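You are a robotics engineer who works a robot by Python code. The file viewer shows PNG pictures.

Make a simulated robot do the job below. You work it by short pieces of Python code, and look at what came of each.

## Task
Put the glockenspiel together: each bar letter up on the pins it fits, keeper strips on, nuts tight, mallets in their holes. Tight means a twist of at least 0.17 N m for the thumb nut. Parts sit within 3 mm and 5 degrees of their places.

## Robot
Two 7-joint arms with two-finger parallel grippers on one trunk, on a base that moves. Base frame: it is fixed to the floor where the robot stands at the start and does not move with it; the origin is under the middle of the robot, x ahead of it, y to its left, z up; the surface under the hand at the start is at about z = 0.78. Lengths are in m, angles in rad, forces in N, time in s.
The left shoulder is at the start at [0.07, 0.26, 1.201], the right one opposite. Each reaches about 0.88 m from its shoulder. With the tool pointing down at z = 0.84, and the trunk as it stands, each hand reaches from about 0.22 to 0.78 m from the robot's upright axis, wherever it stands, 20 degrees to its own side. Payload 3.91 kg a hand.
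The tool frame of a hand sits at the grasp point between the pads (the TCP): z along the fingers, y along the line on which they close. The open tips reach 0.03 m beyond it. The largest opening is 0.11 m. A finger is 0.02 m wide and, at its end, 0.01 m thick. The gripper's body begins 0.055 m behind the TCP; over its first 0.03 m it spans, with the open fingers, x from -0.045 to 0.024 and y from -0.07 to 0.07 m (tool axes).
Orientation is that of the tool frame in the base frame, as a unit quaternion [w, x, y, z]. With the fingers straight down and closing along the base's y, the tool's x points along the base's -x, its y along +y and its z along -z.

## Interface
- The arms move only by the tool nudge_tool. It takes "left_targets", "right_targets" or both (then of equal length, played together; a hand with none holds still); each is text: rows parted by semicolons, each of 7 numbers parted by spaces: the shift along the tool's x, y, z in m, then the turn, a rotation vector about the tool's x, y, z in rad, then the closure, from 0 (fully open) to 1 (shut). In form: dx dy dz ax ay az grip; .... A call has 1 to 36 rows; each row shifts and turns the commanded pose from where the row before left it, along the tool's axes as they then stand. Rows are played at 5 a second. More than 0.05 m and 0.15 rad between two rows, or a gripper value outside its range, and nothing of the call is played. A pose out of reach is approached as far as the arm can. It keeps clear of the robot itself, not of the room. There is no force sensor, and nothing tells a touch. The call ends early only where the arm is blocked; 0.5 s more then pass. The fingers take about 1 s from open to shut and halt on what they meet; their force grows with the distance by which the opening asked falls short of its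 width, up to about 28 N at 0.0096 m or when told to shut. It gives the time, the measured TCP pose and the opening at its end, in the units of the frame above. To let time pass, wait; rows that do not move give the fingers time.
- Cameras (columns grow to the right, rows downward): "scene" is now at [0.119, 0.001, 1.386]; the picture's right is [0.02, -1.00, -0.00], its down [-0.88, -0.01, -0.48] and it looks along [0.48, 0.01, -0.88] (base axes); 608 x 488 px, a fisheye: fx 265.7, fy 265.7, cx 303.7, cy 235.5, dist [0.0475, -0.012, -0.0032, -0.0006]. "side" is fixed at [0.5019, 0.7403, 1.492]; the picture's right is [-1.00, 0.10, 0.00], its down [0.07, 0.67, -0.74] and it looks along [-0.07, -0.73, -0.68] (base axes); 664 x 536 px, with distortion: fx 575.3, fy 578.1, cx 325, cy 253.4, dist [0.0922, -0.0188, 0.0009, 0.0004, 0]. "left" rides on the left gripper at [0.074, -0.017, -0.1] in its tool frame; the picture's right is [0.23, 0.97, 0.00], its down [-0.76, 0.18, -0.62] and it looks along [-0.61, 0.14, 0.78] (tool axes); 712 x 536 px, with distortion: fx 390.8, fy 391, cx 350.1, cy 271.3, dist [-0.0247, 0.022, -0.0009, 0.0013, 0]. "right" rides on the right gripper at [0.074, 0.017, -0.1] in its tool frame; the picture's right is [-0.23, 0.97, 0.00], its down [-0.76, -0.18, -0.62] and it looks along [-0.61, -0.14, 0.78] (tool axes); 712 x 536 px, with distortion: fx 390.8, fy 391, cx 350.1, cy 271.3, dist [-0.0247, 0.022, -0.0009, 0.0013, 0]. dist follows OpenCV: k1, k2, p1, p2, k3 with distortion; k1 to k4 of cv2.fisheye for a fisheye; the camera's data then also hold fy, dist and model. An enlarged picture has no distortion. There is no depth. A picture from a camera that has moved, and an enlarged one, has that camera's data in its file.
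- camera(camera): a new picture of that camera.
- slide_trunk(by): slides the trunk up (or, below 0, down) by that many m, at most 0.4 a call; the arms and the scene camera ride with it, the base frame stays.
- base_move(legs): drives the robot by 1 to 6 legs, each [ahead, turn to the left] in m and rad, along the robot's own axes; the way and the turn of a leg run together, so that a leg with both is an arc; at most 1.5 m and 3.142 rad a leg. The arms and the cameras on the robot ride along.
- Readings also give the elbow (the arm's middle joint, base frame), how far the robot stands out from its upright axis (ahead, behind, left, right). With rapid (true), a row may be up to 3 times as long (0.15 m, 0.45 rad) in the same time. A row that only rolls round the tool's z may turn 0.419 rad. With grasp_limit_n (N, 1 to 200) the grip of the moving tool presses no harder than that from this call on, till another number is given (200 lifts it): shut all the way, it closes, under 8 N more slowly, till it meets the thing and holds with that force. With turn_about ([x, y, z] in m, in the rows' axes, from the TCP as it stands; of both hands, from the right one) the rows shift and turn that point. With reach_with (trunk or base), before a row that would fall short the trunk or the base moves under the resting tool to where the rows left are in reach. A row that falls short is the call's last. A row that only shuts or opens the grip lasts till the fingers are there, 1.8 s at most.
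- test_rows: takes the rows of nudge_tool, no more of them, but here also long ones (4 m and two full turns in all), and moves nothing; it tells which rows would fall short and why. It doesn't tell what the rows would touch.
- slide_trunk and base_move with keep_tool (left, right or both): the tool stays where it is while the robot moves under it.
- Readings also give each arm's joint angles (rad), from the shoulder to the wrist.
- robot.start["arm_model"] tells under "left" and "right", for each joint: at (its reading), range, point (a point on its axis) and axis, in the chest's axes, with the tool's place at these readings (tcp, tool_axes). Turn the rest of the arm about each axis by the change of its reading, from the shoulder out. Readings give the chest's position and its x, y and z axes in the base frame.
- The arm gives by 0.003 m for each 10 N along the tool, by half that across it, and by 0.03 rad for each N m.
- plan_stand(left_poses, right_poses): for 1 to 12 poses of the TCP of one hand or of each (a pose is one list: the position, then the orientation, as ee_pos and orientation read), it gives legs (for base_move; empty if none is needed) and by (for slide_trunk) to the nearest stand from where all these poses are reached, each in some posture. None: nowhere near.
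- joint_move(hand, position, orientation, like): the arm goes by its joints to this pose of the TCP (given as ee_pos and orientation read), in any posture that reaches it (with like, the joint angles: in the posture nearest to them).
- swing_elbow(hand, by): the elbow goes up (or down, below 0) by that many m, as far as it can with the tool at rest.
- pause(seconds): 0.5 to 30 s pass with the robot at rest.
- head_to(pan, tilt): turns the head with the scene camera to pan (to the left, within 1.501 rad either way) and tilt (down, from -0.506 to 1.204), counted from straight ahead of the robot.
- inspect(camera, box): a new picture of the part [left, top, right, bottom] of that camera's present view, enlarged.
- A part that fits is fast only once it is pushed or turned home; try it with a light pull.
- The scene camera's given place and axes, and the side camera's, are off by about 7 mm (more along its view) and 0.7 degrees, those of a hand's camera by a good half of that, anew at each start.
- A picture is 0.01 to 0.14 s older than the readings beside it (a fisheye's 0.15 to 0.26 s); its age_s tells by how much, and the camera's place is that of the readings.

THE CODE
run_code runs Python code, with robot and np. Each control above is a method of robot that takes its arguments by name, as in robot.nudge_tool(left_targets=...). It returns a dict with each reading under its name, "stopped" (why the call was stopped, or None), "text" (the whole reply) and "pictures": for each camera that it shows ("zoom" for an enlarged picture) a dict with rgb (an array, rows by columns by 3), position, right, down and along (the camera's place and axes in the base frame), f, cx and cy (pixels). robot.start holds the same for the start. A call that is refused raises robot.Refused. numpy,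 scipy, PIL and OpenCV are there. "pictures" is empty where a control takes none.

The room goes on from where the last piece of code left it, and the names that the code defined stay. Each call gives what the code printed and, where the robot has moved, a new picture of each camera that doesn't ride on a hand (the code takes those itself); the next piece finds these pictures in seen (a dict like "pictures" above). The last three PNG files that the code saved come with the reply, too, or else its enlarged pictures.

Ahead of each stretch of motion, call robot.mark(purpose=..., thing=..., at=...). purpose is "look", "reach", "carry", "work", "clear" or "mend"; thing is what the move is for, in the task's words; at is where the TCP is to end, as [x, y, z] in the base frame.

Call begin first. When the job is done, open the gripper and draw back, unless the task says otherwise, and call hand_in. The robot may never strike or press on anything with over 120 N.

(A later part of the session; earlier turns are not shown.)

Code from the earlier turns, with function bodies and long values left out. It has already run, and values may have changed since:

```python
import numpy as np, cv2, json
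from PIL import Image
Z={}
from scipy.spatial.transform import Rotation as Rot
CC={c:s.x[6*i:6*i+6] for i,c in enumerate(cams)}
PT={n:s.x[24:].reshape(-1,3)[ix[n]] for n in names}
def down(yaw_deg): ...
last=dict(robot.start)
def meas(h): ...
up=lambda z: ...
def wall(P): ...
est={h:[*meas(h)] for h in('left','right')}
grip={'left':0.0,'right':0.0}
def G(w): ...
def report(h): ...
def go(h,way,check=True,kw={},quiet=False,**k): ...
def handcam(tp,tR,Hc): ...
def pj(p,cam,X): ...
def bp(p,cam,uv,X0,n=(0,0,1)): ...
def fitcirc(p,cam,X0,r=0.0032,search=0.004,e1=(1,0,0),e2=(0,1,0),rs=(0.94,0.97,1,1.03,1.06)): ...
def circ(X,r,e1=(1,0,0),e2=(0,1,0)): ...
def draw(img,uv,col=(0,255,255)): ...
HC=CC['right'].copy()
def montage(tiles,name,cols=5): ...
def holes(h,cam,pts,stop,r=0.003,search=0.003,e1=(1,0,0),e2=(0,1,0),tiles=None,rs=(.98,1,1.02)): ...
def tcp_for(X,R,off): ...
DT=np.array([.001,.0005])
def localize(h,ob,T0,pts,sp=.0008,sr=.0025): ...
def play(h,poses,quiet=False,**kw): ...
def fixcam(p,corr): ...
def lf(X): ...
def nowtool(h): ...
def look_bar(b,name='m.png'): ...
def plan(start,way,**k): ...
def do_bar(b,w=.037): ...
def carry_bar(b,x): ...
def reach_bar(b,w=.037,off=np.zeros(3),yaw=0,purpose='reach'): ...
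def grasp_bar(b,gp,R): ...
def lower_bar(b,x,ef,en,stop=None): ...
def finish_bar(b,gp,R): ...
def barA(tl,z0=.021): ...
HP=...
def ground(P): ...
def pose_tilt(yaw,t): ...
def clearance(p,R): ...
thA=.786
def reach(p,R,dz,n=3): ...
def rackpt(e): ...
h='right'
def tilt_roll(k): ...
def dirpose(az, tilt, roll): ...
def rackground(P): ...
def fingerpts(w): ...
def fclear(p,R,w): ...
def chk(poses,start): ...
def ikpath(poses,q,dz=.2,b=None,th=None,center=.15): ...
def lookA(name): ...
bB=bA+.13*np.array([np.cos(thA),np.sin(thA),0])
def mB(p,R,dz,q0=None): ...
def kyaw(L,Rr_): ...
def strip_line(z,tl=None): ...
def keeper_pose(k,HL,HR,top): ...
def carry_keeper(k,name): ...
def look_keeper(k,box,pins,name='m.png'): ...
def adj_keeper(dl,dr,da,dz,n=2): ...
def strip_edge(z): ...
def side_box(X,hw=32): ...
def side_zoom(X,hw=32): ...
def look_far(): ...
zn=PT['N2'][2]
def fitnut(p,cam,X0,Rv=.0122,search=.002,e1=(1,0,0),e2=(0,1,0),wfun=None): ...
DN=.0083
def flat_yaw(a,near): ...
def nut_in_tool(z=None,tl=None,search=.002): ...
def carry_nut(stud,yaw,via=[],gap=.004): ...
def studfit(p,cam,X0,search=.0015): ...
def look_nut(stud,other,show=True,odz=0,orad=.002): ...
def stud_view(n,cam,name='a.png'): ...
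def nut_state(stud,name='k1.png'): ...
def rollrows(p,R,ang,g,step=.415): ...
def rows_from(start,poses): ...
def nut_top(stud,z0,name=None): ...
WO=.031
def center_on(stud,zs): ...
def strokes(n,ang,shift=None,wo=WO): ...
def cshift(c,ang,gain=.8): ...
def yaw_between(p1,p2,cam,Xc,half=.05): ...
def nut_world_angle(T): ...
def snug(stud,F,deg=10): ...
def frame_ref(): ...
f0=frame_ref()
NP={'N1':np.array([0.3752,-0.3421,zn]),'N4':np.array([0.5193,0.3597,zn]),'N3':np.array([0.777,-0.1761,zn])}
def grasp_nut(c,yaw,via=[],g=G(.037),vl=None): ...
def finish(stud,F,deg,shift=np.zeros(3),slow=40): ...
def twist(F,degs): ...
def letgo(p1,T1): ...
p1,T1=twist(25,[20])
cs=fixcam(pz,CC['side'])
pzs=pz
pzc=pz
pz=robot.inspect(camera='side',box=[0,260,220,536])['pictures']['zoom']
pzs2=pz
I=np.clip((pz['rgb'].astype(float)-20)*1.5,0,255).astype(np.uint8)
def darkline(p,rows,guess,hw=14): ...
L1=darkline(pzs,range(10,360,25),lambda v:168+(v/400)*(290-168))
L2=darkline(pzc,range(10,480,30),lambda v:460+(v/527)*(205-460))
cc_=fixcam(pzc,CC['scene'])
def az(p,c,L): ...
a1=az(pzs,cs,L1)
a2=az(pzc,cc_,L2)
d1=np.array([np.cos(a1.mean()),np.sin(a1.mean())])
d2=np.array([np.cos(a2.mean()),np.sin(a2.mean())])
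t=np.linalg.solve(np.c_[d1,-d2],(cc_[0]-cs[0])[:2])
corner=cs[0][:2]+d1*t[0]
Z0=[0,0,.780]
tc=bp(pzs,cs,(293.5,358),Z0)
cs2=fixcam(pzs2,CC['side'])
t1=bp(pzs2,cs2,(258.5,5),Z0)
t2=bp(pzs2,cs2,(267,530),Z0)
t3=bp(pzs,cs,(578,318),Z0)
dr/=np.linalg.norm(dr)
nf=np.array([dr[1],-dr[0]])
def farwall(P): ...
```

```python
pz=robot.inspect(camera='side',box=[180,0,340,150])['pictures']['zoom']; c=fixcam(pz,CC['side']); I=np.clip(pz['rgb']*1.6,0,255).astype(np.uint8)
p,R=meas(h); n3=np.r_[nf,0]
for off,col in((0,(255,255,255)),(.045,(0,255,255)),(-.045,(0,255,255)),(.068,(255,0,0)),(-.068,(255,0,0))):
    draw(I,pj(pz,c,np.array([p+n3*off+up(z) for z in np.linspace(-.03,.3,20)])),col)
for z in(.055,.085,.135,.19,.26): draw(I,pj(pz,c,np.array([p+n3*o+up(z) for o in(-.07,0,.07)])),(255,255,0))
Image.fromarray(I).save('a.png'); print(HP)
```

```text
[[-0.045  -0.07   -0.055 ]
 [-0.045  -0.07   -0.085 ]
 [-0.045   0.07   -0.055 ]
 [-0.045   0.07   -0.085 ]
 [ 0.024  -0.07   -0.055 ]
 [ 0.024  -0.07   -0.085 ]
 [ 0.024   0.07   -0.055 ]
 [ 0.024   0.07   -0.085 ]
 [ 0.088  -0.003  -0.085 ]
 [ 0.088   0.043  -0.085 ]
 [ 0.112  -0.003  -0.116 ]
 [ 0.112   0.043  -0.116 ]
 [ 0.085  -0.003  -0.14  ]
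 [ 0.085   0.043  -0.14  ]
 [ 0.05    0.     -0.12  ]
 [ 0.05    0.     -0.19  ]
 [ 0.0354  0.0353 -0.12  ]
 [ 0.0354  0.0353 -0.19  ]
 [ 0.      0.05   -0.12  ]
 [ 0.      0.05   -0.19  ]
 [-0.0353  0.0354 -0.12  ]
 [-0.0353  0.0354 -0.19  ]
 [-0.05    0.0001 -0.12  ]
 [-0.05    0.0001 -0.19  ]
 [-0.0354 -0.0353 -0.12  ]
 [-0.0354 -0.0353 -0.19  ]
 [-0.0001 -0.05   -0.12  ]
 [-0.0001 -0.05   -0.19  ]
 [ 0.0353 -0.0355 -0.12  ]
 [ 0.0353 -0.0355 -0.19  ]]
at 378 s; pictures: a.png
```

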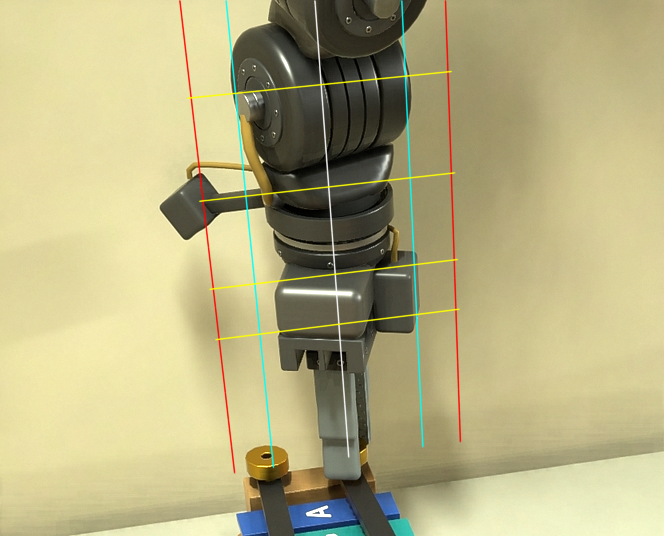

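```python
def wallchk(ps):
    w=[(wall(p+R.apply(HP)).min(),farwall(p+R.apply(HP)).min()) for p,R,*_ in ps]; w=np.array(w); return w.min(0).round(3),w.argmin(0)
e=est[h]; gp=NP['N3']+up(.03-DN); g=G(.037)
via3=[(e[0]+up(.016),e[1],G(WO),.004),(e[0]+up(.04)+np.array([0,.012,0]),e[1],g,.015),(np.array([.575,-.285,.935]),down(125),g,.04),(np.array([.68,-.215,.92]),down(62),g,.04),(gp+np.array([-.012,-.003,.065]),down(18),g,.02)]
ps=plan((*e,grip[h]),via3+[(gp+up(.04),down(12),g,.02),(gp+up(.016),down(12),g)],acc=3)
print(len(ps),wallchk(ps),chk(ps+[(gp,down(12),g)],e))
q=np.array(last['right_joint angles']); o=ikpath(ps+[(gp,down(12),g)],q,dz=.07,b=bB,th=thA)
for (p,R,_),(q,er,m,el) in zip(ps,o): print(np.round(p,3),np.round(q,2),'%.4f %.2f elbow wall %.3f'%(er,m,wall(el)))
```

```text
24 (array([0.029, 0.018]), array([ 0, 22])) every row is in reach
[ 0.517 -0.376  0.885] [ 0.72  1.93 -1.87  1.57 -0.46  0.26 -0.85] 0.0000 0.64 elbow wall 0.166
[ 0.517 -0.37   0.906] [ 0.67  1.97 -1.79  1.62 -0.49  0.27 -0.84] 0.0000 0.59 elbow wall 0.168
[ 0.524 -0.354  0.92 ] [ 0.65  1.99 -1.7   1.66 -0.55  0.25 -0.73] 0.0000 0.57 elbow wall 0.170
[ 0.534 -0.34   0.923] [ 0.64  1.98 -1.64  1.67 -0.6   0.24 -0.57] 0.0000 0.59 elbow wall 0.172
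[ 0.545 -0.326  0.926] [ 0.64  1.97 -1.58  1.67 -0.65  0.23 -0.41] 0.0000 0.60 elbow wall 0.173
[ 0.555 -0.312  0.929] [ 0.63  1.95 -1.52  1.67 -0.7   0.22 -0.25] 0.0000 0.62 elbow wall 0.175
[ 0.565 -0.298  0.932] [ 0.62  1.93 -1.46  1.67 -0.75  0.22 -0.1 ] 0.0000 0.64 elbow wall 0.177
[ 0.577 -0.285  0.934] [ 0.61  1.91 -1.4   1.66 -0.8   0.21  0.05] 0.0000 0.66 elbow wall 0.179
[ 0.589 -0.275  0.933] [ 0.6   1.87 -1.34  1.63 -0.84  0.21  0.19] 0.0000 0.62 elbow wall 0.182
[ 0.603 -0.267  0.931] [ 0.58  1.84 -1.28  1.59 -0.88  0.21  0.33] 0.0000 0.58 elbow wall 0.186
[ 0.616 -0.258  0.929] [ 0.56  1.8  -1.22  1.54 -0.93  0.21  0.46] 0.0000 0.54 elbow wall 0.190
[ 0.629 -0.249  0.927] [ 0.54  1.76 -1.15  1.49 -0.98  0.21  0.58] 0.0000 0.48 elbow wall 0.194
[ 0.643 -0.24   0.925] [ 0.53  1.71 -1.08  1.43 -1.04  0.19  0.69] 0.0000 0.42 elbow wall 0.199
[ 0.656 -0.231  0.923] [ 0.51  1.66 -1.    1.37 -1.11  0.17  0.79] 0.0000 0.36 elbow wall 0.205
[ 0.669 -0.222  0.921] [ 0.52  1.61 -0.93  1.29 -1.19  0.14  0.88] 0.0000 0.28 elbow wall 0.212
[ 0.684 -0.214  0.918] [ 0.57  1.54 -0.88  1.19 -1.27  0.09  0.96] 0.0000 0.19 elbow wall 0.222
[ 0.699 -0.207  0.911] [ 0.67  1.46 -0.9   1.06 -1.34  0.03  1.01] 0.0000 0.13 elbow wall 0.236
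[ 0.714 -0.201  0.904] [ 0.8   1.39 -0.97  0.92 -1.37 -0.    1.07] 0.0000 0.10 elbow wall 0.254
[ 0.73  -0.194  0.896] [ 0.93  1.32 -1.07  0.76 -1.37 -0.01  1.12] 0.0000 0.09 elbow wall 0.277
[ 0.745 -0.187  0.889] [ 1.05  1.22 -1.19  0.54 -1.37  0.01  1.15] 0.0000 0.10 elbow wall 0.309
[ 0.761 -0.181  0.881] [ 1.24  1.09 -1.74  0.34 -1.25  0.38  1.33] 0.0000 0.21 elbow wall 0.356
[ 0.774 -0.177  0.86 ] [ 1.25  1.02 -2.2   0.35 -0.97  0.74  1.75] 0.0000 0.31 elbow wall 0.373
[ 0.777 -0.176  0.838] [ 1.18  0.98 -2.31  0.32 -0.79  0.85  1.94] 0.0000 0.25 elbow wall 0.380
[ 0.777 -0.176  0.83 ] [ 1.16  0.98 -2.33  0.31 -0.73  0.87  1.99] 0.0000 0.23 elbow wall 0.381
at 378 s; pictures: scene, side
```

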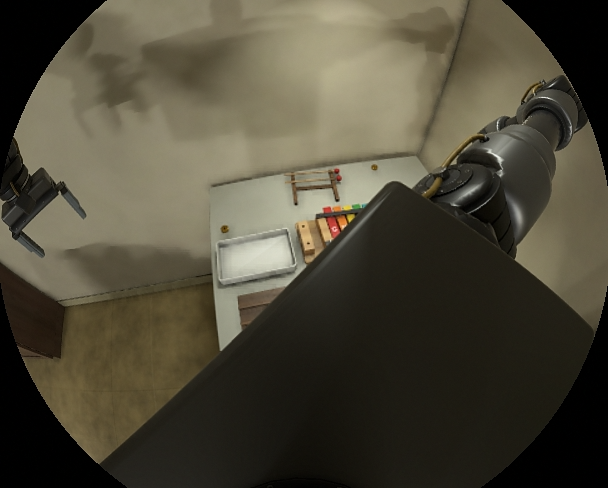

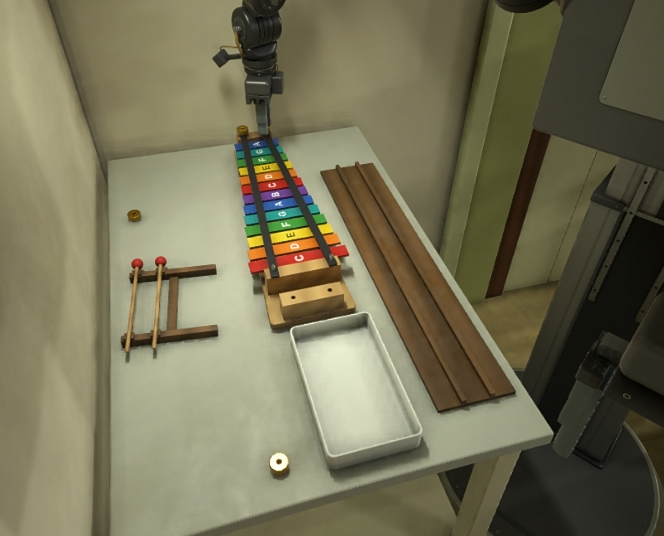

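```python
via3=[(e[0]+up(.016),e[1],G(WO),.004),(e[0]+up(.035)+np.array([0,.012,0]),e[1],g,.015),(np.array([.575,-.285,.917]),down(125),g,.04),(np.array([.68,-.215,.893]),down(58),g,.04),(gp+np.array([-.02,-.006,.05]),down(16),g,.015)]
ps=plan((*e,grip[h]),via3+[(gp+up(.04),down(12),g,.02),(gp+up(.016),down(12),g)],acc=3)
print(len(ps),wallchk(ps),chk(ps+[(gp,down(12),g)],e))
robot.mark(purpose='reach',thing='thumb nut',at=list(gp))
play(h,ps)
p,T=nowtool(h); cam=handcam(*T,HC); tl=[]; pts={'n':NP['N3']}; ob=holes(h,cam,pts,'x',r=.0033,tiles=tl); T,d,rs_=localize(h,ob,T,pts); off=T[1].inv().apply(NP['N3']-T[0]); print(np.round(d*1e3,1),np.round(off*1e3,1)); montage(tl,'m.png'); Image.fromarray(p['rgb']).save('r.png')
```

```text
24 (array([0.029, 0.018]), array([ 0, 22])) every row is in reach
t 383.1 right meas [ 0.7773 -0.1762  0.8317] meas-est mm [ 0.3 -0.1  1.6] deg [ 0.25 -0.2   0.06] w 0.0371 elbow wall 0.383 q [ 1.13  0.96 -2.33  0.25 -0.72  0.91  1.99] chest z 1.2729
[ 0.6  0.3  0.3  0.1 -0.2 -0. ] [ 1.2 -0.2 39.4]
at 383 s; pictures: scene, side, m.png, r.png
```

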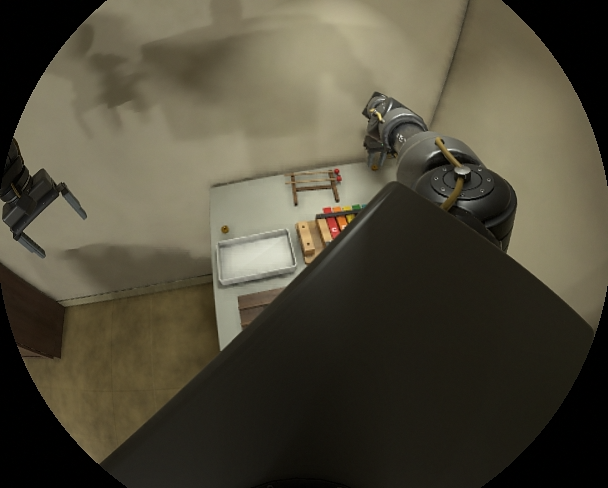

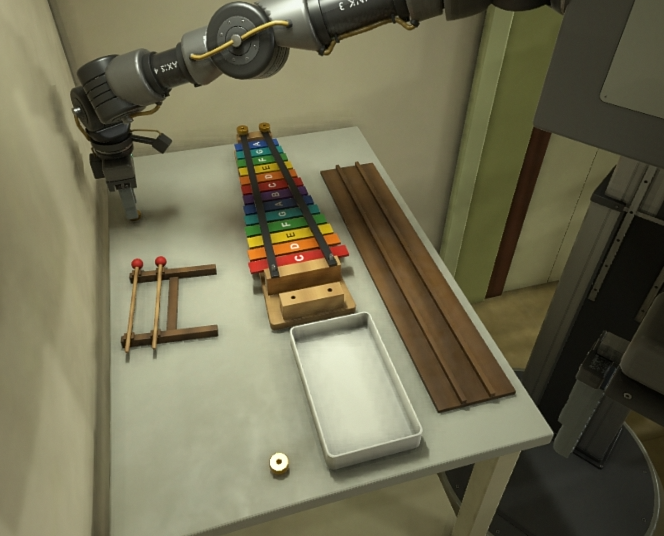

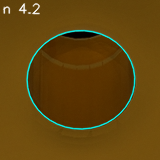

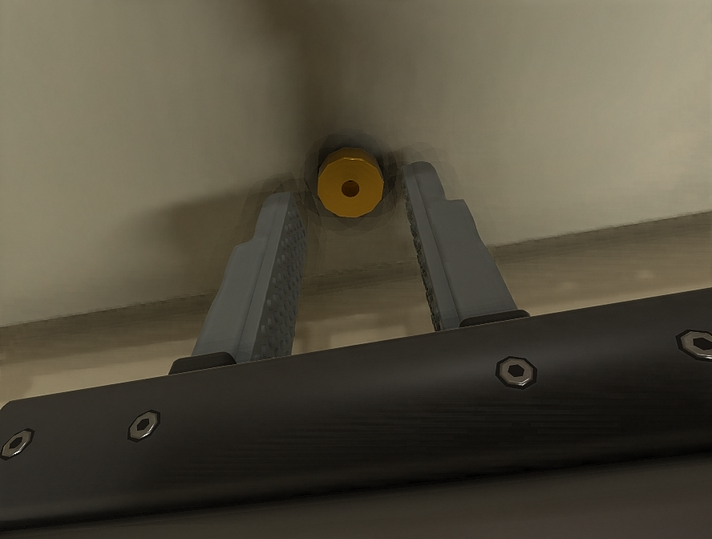

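```python
def take_nut(c,T,R,g):
    gp=c+up(.03-DN); e=est[h]; est[h]=[np.r_[(T[0][:2]+e[0][:2])/2,(T[0][2]+e[0][2])/2],e[1]]
    go(h,[(np.r_[gp[:2],T[0][2]-.006],R,g,.003),(gp,R,g)],vl=.012,acc=2,quiet=True); play(h,[(gp,R,1.)],grasp_limit_n=16)
    p,T=nowtool(h); z=T[0][2]-zn; tl=[]; r=nut_in_tool(z,tl); print('nut in tool',r); Image.fromarray(tl[0]).save('a.png'); est[h]=[*T]; return r[0]
nT_=take_nut(NP['N3'],T,down(12),g)
```

```text
t 385.9 right meas [ 0.7777 -0.1769  0.815 ] meas-est mm [ 0.7 -0.8  0.9] deg [ 0.35 -0.08  0.06] w 0.0237 elbow wall 0.385 q [ 1.07  0.94 -2.38  0.23 -0.58  0.96  2.13] chest z 1.2729
nut in tool (array([0.0009, 0.    , 0.0215]), array([0.0009, 0.    , 0.0215]), np.float64(3.0), np.float32(3.948435))
at 386 s; pictures: scene, side, a.png
```

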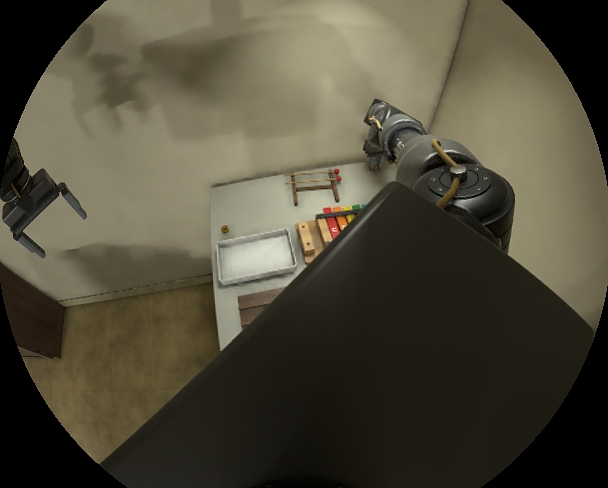

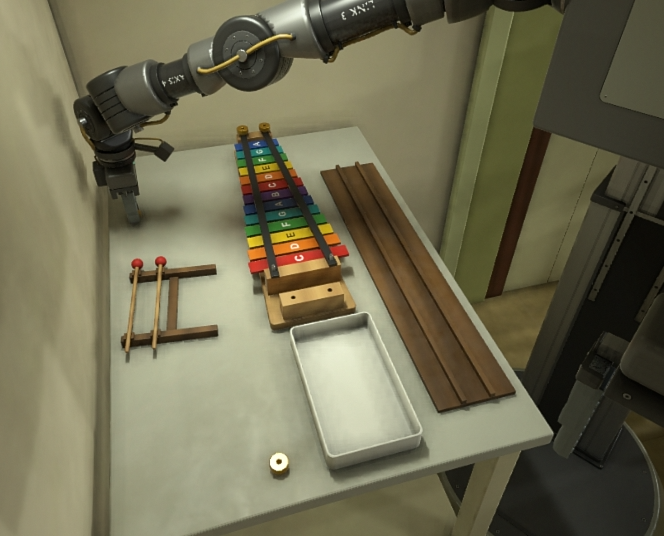

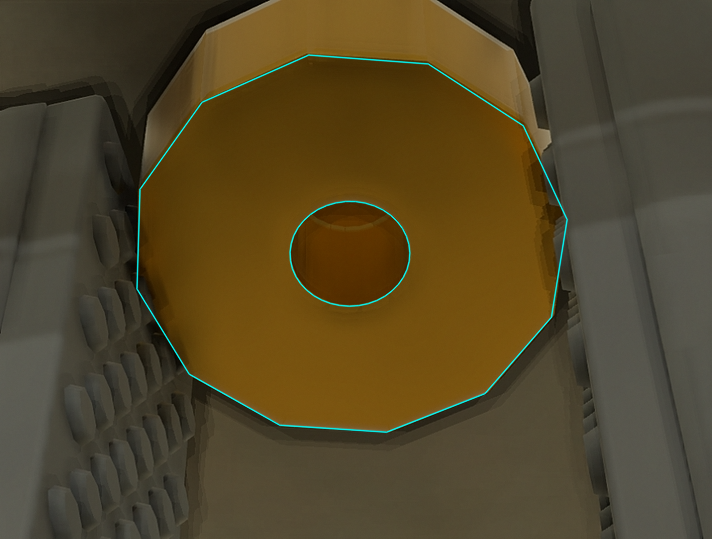

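```python
def carry_plan(stud,yaw,via,gap=.005,lift=.04):
    R=down(yaw); hov=tcp_for(PT[stud]+up(DT[1]+gap+.010),R,nT_); e=est[h]
    slow=[(e[0]+up(z),e[1],1.) for z in(.001,.003,.006,.010,.015,.021)]
    rest=plan((slow[-1][0],e[1],1.),via+[(hov+up(.011),R,1.,.005),(hov+up(.006),R,1.)],vl=.032,acc=4)
    return slow+rest[1:]+[(hov+up(t),R,1.) for t in(.004,.002,.0007,0)],hov
e=est[h]
ps,hov=carry_plan('SLf',272,[(e[0]+np.array([-.012,0,.04]),down(14),1.,.015),(np.array([.70,-.135,.895]),down(65),1.,.04),(np.array([.61,-.04,.915]),down(165),1.,.04)])
print(len(ps),wallchk(ps),chk(ps,e))
q=np.array(last['right_joint angles']); o=ikpath(ps,q,dz=.07,b=bB,th=thA)
for (p,R,_),(q,er,m,el) in list(zip(ps,o))[::2]: print(np.round(p,3),np.round(q,2),'%.4f %.2f elbow wall %.3f'%(er,m,wall(el)),'clr %.3f'%clearance(p,R))
```

```text
46 (array([0.188, 0.018]), array([0, 0])) every row is in reach
[ 0.778 -0.177  0.815] [ 1.1   0.96 -2.38  0.28 -0.6   0.92  2.11] 0.0000 0.19 elbow wall 0.381 clr 0.089
[ 0.778 -0.177  0.82 ] [ 1.12  0.97 -2.37  0.29 -0.64  0.91  2.07] 0.0000 0.20 elbow wall 0.381 clr 0.094
[ 0.778 -0.177  0.829] [ 1.15  0.98 -2.34  0.31 -0.71  0.88  2.01] 0.0000 0.23 elbow wall 0.379 clr 0.103
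[ 0.769 -0.177  0.848] [ 1.23  1.04 -2.15  0.4  -0.95  0.69  1.76] 0.0000 0.36 elbow wall 0.366 clr 0.122
[ 0.751 -0.168  0.863] [ 1.27  1.19 -1.86  0.67 -1.11  0.36  1.5 ] 0.0000 0.36 elbow wall 0.323 clr 0.137
[ 0.731 -0.155  0.876] [ 1.29  1.3  -1.76  0.92 -1.15  0.21  1.32] 0.0000 0.32 elbow wall 0.290 clr 0.150
[ 0.71  -0.141  0.889] [ 1.3   1.37 -1.71  1.12 -1.19  0.12  1.13] 0.0000 0.28 elbow wall 0.270 clr 0.163
[ 0.693 -0.127  0.897] [ 1.3   1.41 -1.67  1.26 -1.21  0.07  0.94] 0.0000 0.25 elbow wall 0.259 clr 0.171
[ 0.678 -0.112  0.9  ] [ 1.29  1.42 -1.64  1.36 -1.23  0.03  0.74] 0.0000 0.24 elbow wall 0.255 clr 0.174
[ 0.664 -0.097  0.903] [ 1.29  1.43 -1.61  1.45 -1.24  0.    0.54] 0.0000 0.22 elbow wall 0.252 clr 0.177
[ 0.649 -0.082  0.906] [ 1.28  1.44 -1.6   1.54 -1.26 -0.03  0.34] 0.0000 0.21 elbow wall 0.251 clr 0.123
[ 0.635 -0.066  0.909] [ 1.29  1.44 -1.59  1.62 -1.27 -0.05  0.14] 0.0000 0.19 elbow wall 0.251 clr 0.126
[ 0.621 -0.051  0.913] [ 1.3   1.43 -1.59  1.69 -1.29 -0.07 -0.06] 0.0000 0.18 elbow wall 0.253 clr 0.130
[ 0.606 -0.036  0.914] [ 1.31  1.42 -1.6   1.76 -1.3  -0.09 -0.26] 0.0000 0.17 elbow wall 0.256 clr 0.131
[ 0.592 -0.022  0.912] [ 1.32  1.4  -1.62  1.82 -1.3  -0.11 -0.47] 0.0000 0.17 elbow wall 0.261 clr 0.129
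[ 0.578 -0.007  0.91 ] [ 1.33  1.38 -1.64  1.88 -1.29 -0.13 -0.67] 0.0000 0.17 elbow wall 0.267 clr 0.110
[0.563 0.008 0.908] [ 1.35  1.35 -1.67  1.93 -1.29 -0.15 -0.87] 0.0000 0.18 elbow wall 0.275 clr 0.108
[0.549 0.023 0.906] [ 1.37  1.32 -1.7   1.98 -1.29 -0.17 -1.07] 0.0000 0.18 elbow wall 0.285 clr 0.123
[0.534 0.037 0.904] [ 1.39  1.29 -1.74  2.02 -1.28 -0.19 -1.27] 0.0000 0.18 elbow wall 0.296 clr 0.121
[0.521 0.051 0.902] [ 1.41  1.25 -1.77  2.06 -1.28 -0.21 -1.46] 0.0000 0.19 elbow wall 0.308 clr 0.119
[0.514 0.058 0.9  ] [ 1.42  1.22 -1.8   2.08 -1.27 -0.22 -1.56] 0.0000 0.20 elbow wall 0.316 clr 0.117
[0.514 0.059 0.894] [ 1.41  1.22 -1.81  2.07 -1.25 -0.23 -1.57] 0.0000 0.21 elbow wall 0.317 clr 0.111
[0.514 0.059 0.89 ] [ 1.4   1.22 -1.8   2.06 -1.24 -0.24 -1.58] 0.0000 0.22 elbow wall 0.318 clr 0.107
at 386 s; pictures: scene, side
```

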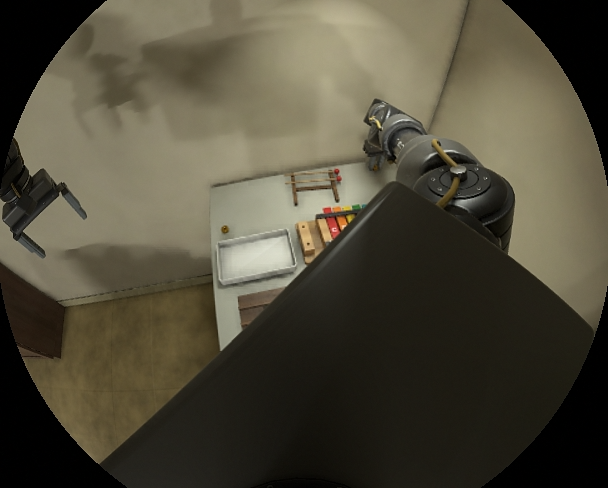

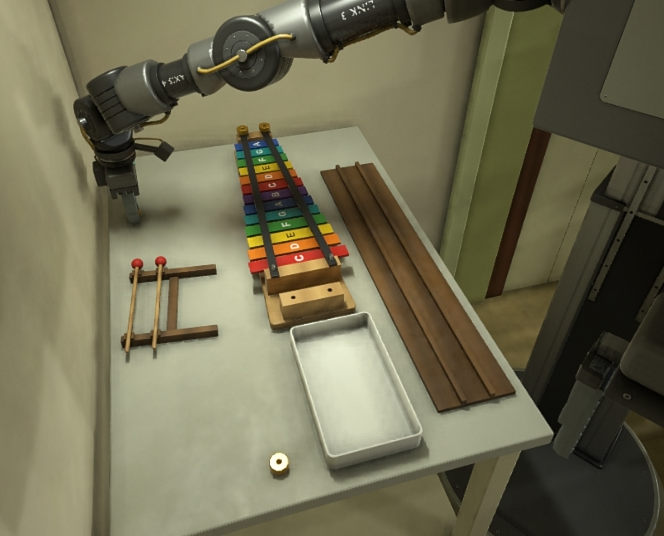

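```python
def carry_plan(stud,yaw,via,gap=.005,va=.14):
    R=down(yaw); hov=tcp_for(PT[stud]+up(DT[1]+gap+.010),R,nT_); e=est[h]
    slow=[(e[0]+up(z),e[1],1.) for z in(.001,.003,.006,.010,.015,.021)]
    rest=plan((slow[-1][0],e[1],1.),via+[(hov+up(.011),R,1.,.005),(hov+up(.006),R,1.)],vl=.032,acc=4,va=va)
    return slow+rest[1:]+[(hov+up(t),R,1.) for t in(.004,.002,.0007,0)],hov
ps,hov=carry_plan('SLf',272,[(e[0]+np.array([-.012,0,.04]),down(14),1.,.015),(np.array([.70,-.135,.895]),down(65),1.,.04),(np.array([.61,-.04,.915]),down(165),1.,.04)],va=.23)
print(len(ps),wallchk(ps),chk(ps,e)); assert len(ps)<=36
robot.mark(purpose='carry',thing='thumb nut',at=list(hov-up(.008)))
play(h,ps,rapid=True); assert last['right_grip_width']>.02
nut_state('SLf')
p,T=nowtool(h); cam=handcam(*T,HC); Image.fromarray(p['rgb']).save('r.png')
bk=stud_view('SLn',cam)
```

```text
34 (array([0.188, 0.018]), array([0, 0])) every row is in reach
t 393.2 right meas [0.5133 0.058  0.8889] meas-est mm [-0.3 -0.6 -0.8] deg [-0.25  0.24 -0.06] w 0.0237 elbow wall 0.331 q [ 1.6   1.18 -2.11  2.05 -1.11 -0.22 -1.56] chest z 1.2748
cmd top 15.0 | readings [ 0.5 -0.3 14.5] | side top 14.4 | in tool [ 0.9  0.  21.5] angle 3.0 w 0.0237 J7 -1.56
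at 393 s; pictures: scene, side, k1.png, r.png, a.png
```

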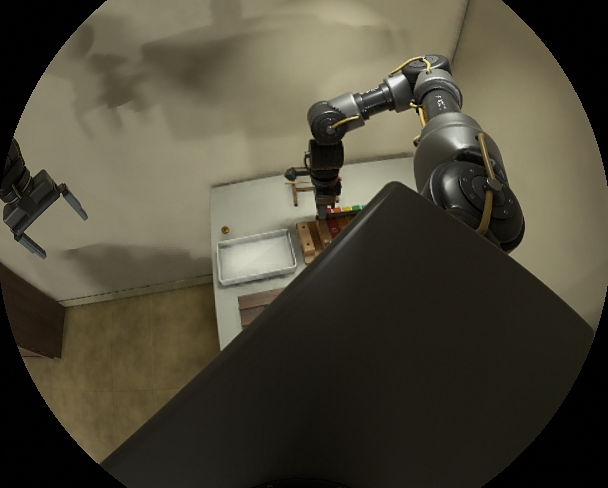

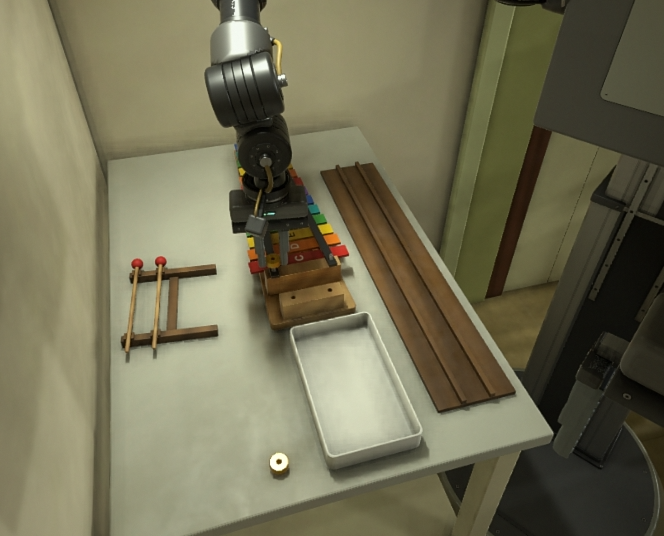

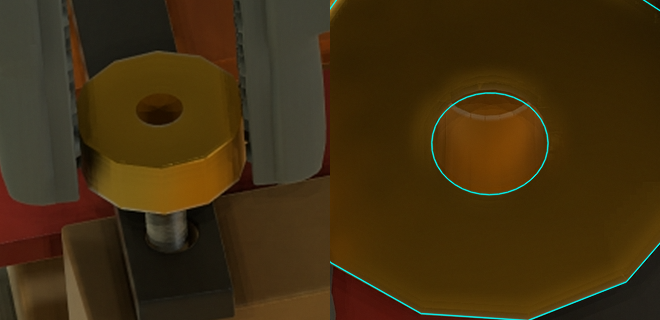

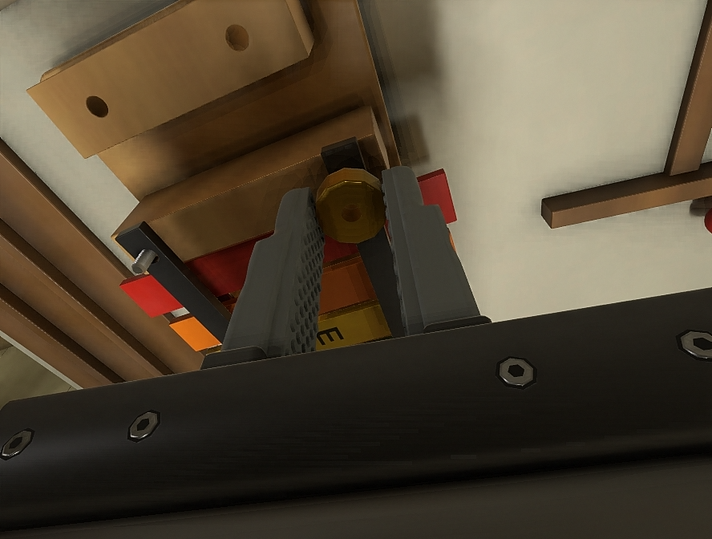

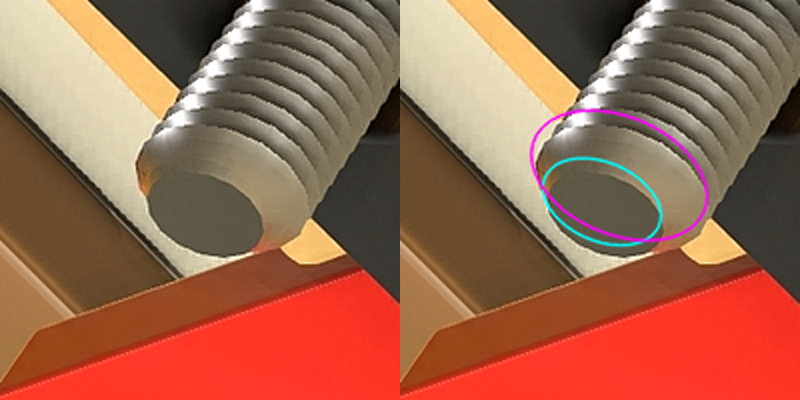

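```python
uv,ph=bk(206,213); ref=PT['SLn']+up(DT[1]); print('SLn seen',lf(bp(ph,cam,uv,ref)-ref))
pts={n:PT[n] for n in('MHf','MHn')}; tl=[]; ob=holes(h,cam,pts,'x',r=.00375,tiles=tl); montage(tl,'m.png')
for o in ob: print(o[2],lf(bp(Z[o[1]],cam,o[3],pts[o[2]])-pts[o[2]]))
Z['zz']={k:ph[k] for k in('f','cx','cy')}; pts['SLn']=ref; ob.append(('x','zz','SLn',uv,1.2)); T2,d,rs_=localize(h,ob,T,pts); S=PT['SLf']+up(DT[1])
print(np.round(d*1e3,1),rs_,'nut vs stud',lf(T2[0]+T2[1].apply(nT_)-S))
pz,c=side_zoom(S+up(.002),30); Nw=T2[0]+T2[1].apply(nT_); Xs=fitcirc(pz,c,Nw,r=.0033,search=.004,rs=(1,))[0]; print('side',lf(Xs-S))
I=np.clip(pz['rgb']*1.5,0,255).astype(np.uint8); draw(I,pj(pz,c,circ(Xs,.0033))); draw(I,pj(pz,c,circ(S-up(.005),.003)),(255,0,255)); Image.fromarray(cv2.resize(I[140:400,220:460],None,fx=2,fy=2)).save('a.png')
```

```text
SLn seen [ 0.5 -0.2  0. ]
MHf [ 0.5 -0.2  0. ]
MHn [ 0.6 -0.2  0. ]
[ 0.1  0.5  0.   0.8  0.1 -0.5] [0.3 0.6 0.4] nut vs stud [ 0.1 -0.1 14.5]
side [-0.1 -0.1 14.5]
at 393 s; pictures: m.png, a.png
```

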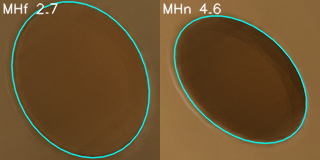

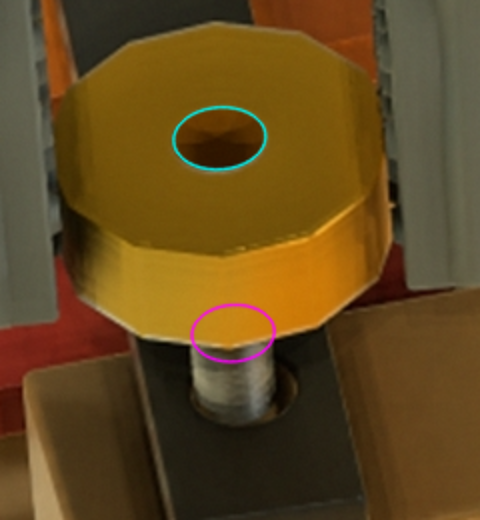

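```python
def set_on(stud,corr,dz):
    e=est[h]; q=e[0]+corr; robot.mark(purpose='carry',thing='thumb nut',at=list(q-up(dz)))
    play(h,[(q-up(dz*t),e[1],1.) for t in(.1,.26,.42,.58,.74,.9,1)]); nut_state(stud); return nut_top(stud,.0075)[0]
zs=set_on('SLf',np.zeros(3),.008); print(zs)
e=est[h]; q=e[0]-up(.001)
for dg in(250,260,270): print(dg,chk([(q,e[1],1.)]+rollrows(q,e[1],np.radians(dg),1.),e))
```

```text
t 394.8 right meas [0.5152 0.0604 0.8833] meas-est mm [1.6 1.8 1.6] deg [-0.33  0.16 -0.06] w 0.0227 elbow wall 0.333 q [ 1.58  1.17 -2.11  2.04 -1.09 -0.22 -1.57] chest z 1.2737
cmd top 7.0 | readings [-0.6  1.   7.5] | side top 6.8 | in tool [ 1.4 -0.1 21.5] angle 18.0 w 0.0227 J7 -1.571
0.006755331418356159
250 every row is in reach
260 every row is in reach
270 right hand would fall short: row 13 (row 13: joint 7 at its end (1 is at the shoulder); short by 0.0 m and 0.105 rad; another posture of the arm reach
at 395 s; pictures: scene, side, k1.png
```

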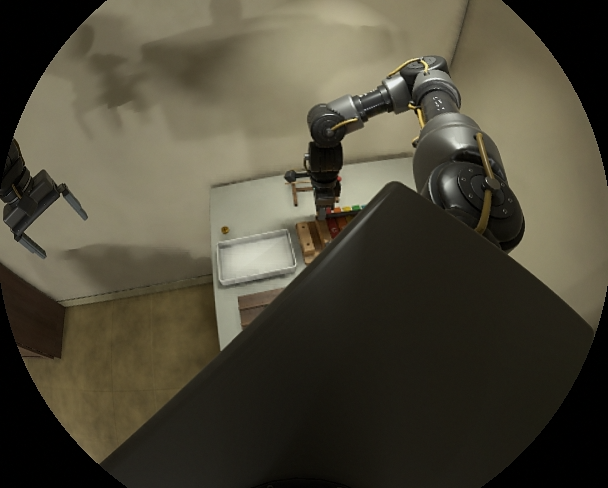

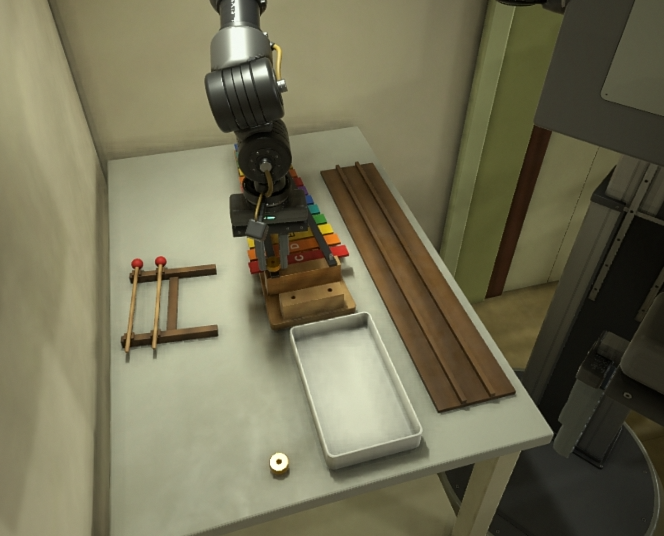

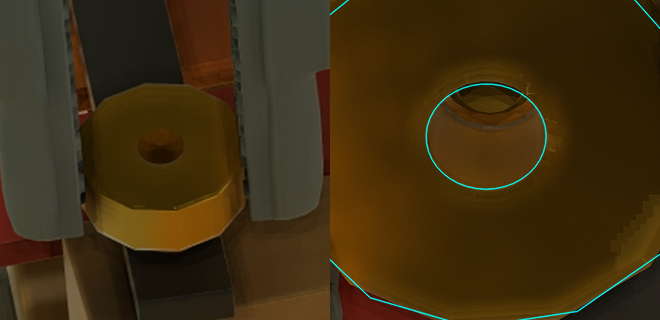

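```python
def first_stroke(stud,deg,back,off):
    e=est[h]; N0=e[0]+e[1].apply(off); ang=np.radians(deg); n=int(np.ceil(ang/.38)); ps=[(e[0]-up(.0007),e[1],1.)]
    for i in range(1,n+1):
        R=e[1]*Rot.from_euler('z',ang*i/n); ps.append((N0-R.apply(off)-up(.0007+ang*i/n/2/np.pi*.001),R,1.))
    robot.mark(purpose='work',thing='thumb nut',at=list(ps[-1][0]))
    t=chk(ps,e); assert 'every' in t,t
    play(h,ps,rapid=True); q,R=ps[-1][:2]; q2=np.r_[N0[:2],q[2]+.0004]
    ps=[(q,R,G(WO)),(q2,R,G(WO))]+rollrows(q2,R,-np.radians(back),G(WO)); t=chk(ps,est[h]); assert 'every' in t,t
    play(h,ps)
first_stroke('SLf',252,324,np.array([.0011,0,.0215]))
zs,I=nut_top('SLf',.006); print('side top %.2f'%(zs*1e3)); Image.fromarray(I).save('a.png'); c=center_on('SLf',.0062)
```

```text
t 397.9 right meas [0.5155 0.0598 0.882 ] meas-est mm [ 0.9 -0.2  1.7] deg [-0.47  0.03  0.04] w 0.0226 elbow wall 0.329 q [ 1.49  1.18 -1.96  2.04 -1.17 -0.23  2.82] chest z 1.2703
t 402.1 right meas [0.5142 0.0604 0.8792] meas-est mm [ 0.7  0.7 -1.5] deg [-0.34  0.05  0.02] w 0.0306 elbow wall 0.332 q [ 1.57  1.16 -2.11  2.04 -1.09 -0.23 -2.83] chest z 1.2745
side top 5.79
   nut in tool [-0.9 -1.2 20.9] angle 15.0 score 3.6
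at 402 s; pictures: scene, side, a.png
```

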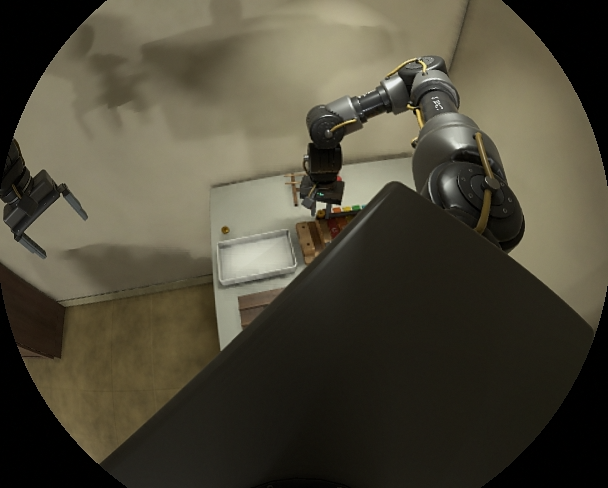

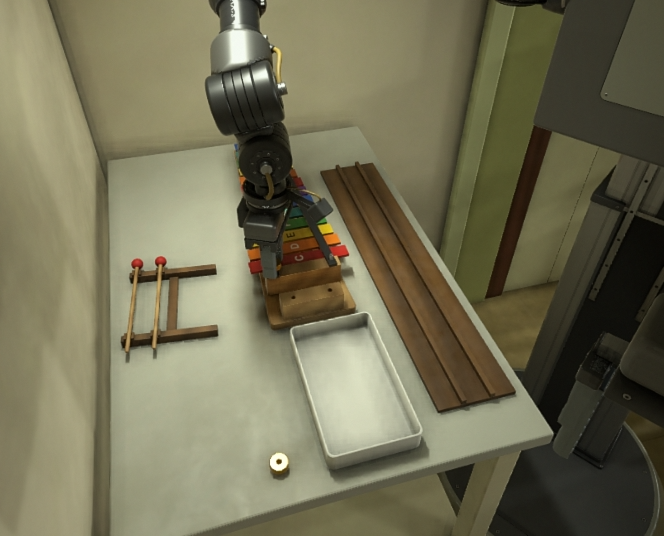

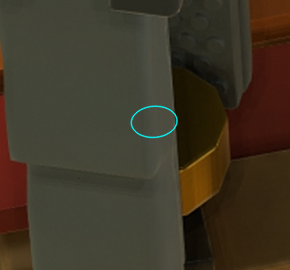

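```python
A2=np.radians(324)
robot.mark(purpose='work',thing='thumb nut',at=list(est[h][0]-up(.003)))
strokes(3,A2,cshift(c,A2,.7))
c=center_on('SLf',.0035); f1=frame_ref(); print({k:np.round((f1[k]-PT[k])*1e3,1) for k in f0})
pz,c_=side_zoom(PT['SLf']+up(.003),30); Image.fromarray(pz['rgb']).save('a.png'); p,T=nowtool(h); Image.fromarray(p['rgb']).save('r.png')
```

```text
t 424.3 right meas [0.5149 0.0595 0.8788] meas-est mm [ 1.   0.9 -0.5] deg [-0.42  0.29  0.02] w 0.0307 elbow wall 0.333 q [ 1.57  1.17 -2.1   2.04 -1.1  -0.22 -2.83] chest z 1.2716
   nut in tool [ 0.2  0.1 22.2] angle 13.5 score 3.6
{'MHf': array([0. , 0.2, 0. ]), 'MHn': array([-0.2,  0.3,  0. ])}
at 424 s; pictures: scene, side, a.png, r.png
```

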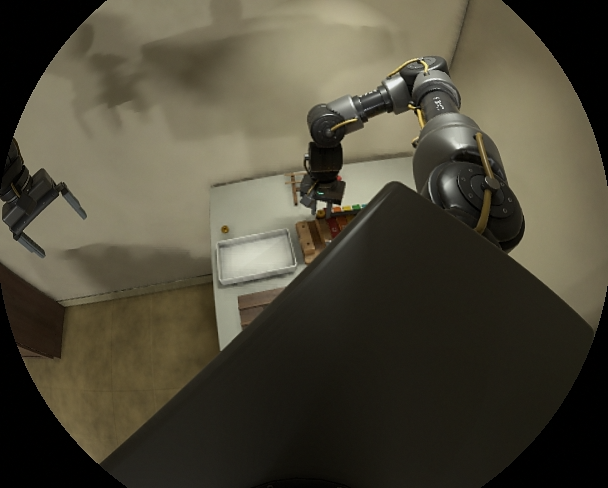

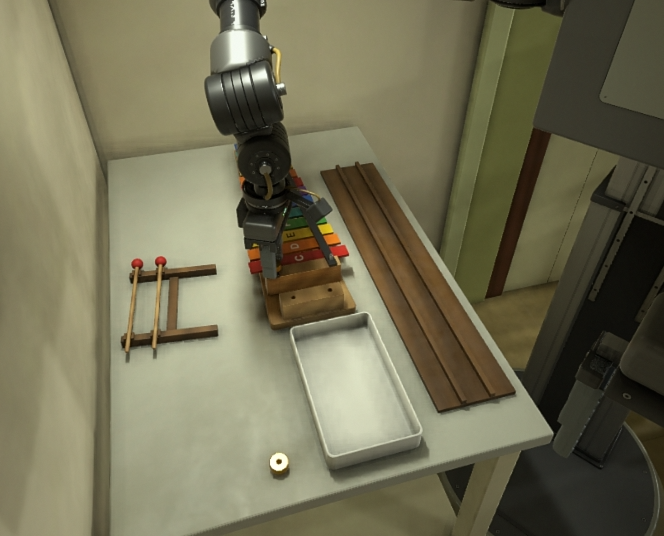

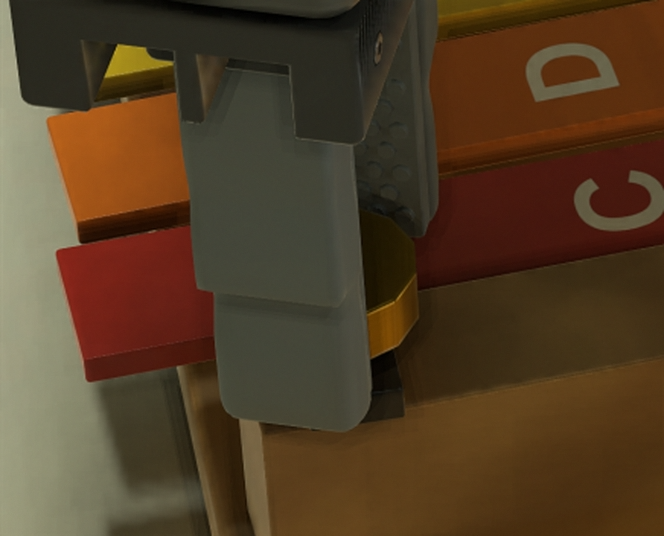

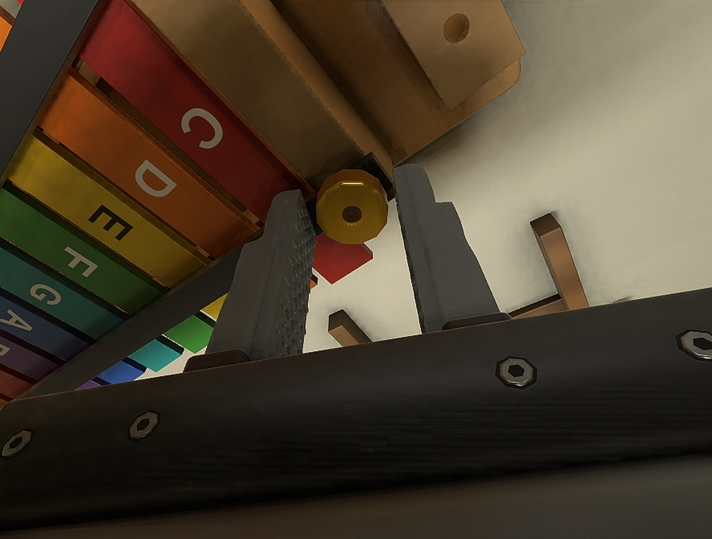

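```python
def last_stroke(F,deg,shift):
    e=est[h]; p0,T0=nowtool(h); a0=nut_world_angle(T0); q=e[0]+shift; ps=[(q,e[1],grip[h])] if np.linalg.norm(shift)>3e-4 else []
    ps.append((q,e[1],1.)); ps+=rollrows(q,e[1],np.radians(deg-50),1.,step=.4); ps+=rollrows(q,ps[-1][1],np.radians(50),1.,step=.22)
    play(h,ps,grasp_limit_n=F); p1,T1=nowtool(h); print('nut %.1f -> %.1f (free %.1f)'%(a0,nut_world_angle(T1),(a0-deg)%30),'w',last['right_grip_width'])
    return p1,T1
def more(dg):
    e=est[h]; play(h,rollrows(e[0],e[1],np.radians(dg),1.,step=.12),quiet=True); p1,T1=nowtool(h); j1=last['right_joint angles'][6]
    print('+%d: nut %.1f w %.4f J7 %.3f  yaw lag %.2f deg'%(dg,nut_world_angle(T1),last['right_grip_width'],j1,np.degrees((T1[1]*est[h][1].inv()).as_rotvec()[2]))); return p1,T1
robot.mark(purpose='work',thing='thumb nut',at=list(est[h][0]))
p1,T1=last_stroke(25,235,cshift(c,A2*.6,.7)); p1,T1=more(17)
zs,I=nut_top('SLf',.003); print('side top %.2f'%(zs*1e3)); Image.fromarray(I).save('a.png'); f1=frame_ref(); print({k:np.round((f1[k]-PT[k])*1e3,1) for k in f0})
```

```text
t 428.1 right meas [0.5143 0.0588 0.8773] meas-est mm [ 0.5  0.1 -1.1] deg [-0.12  0.23 -0.2 ] w 0.0224 elbow wall 0.325 q [ 1.44  1.19 -1.92  2.03 -1.17 -0.24  1.25] chest z 1.2716
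nut 14.0 -> 2.3 (free 19.0) w 0.0224
+17: nut 15.1 w 0.0224 J7 1.550  yaw lag -0.35 deg
side top 3.19
{'MHf': array([0. , 0.2, 0. ]), 'MHn': array([-0.1,  0.3,  0. ])}
at 429 s; pictures: scene, side, a.png
```

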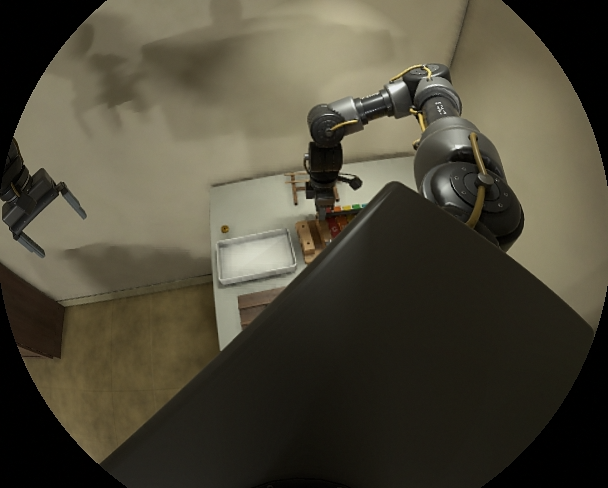

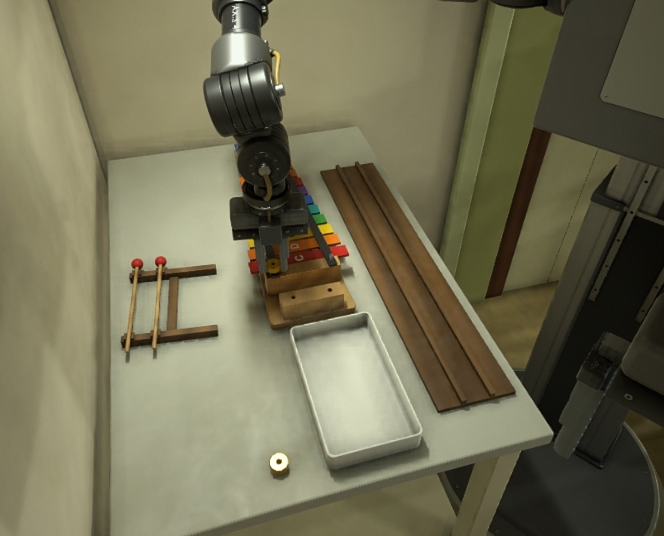

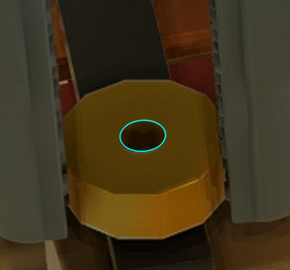

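```python
p1,T1=more(55); p1,T1=more(17)
```

```text
+55: nut 25.3 w 0.0237 J7 2.503  yaw lag 0.32 deg
+17: nut 4.6 w 0.0231 J7 2.813  yaw lag -0.39 deg
at 433 s; pictures: scene, side, 1175_zoom.png, 1177_zoom.png, 1178_zoom.png
```

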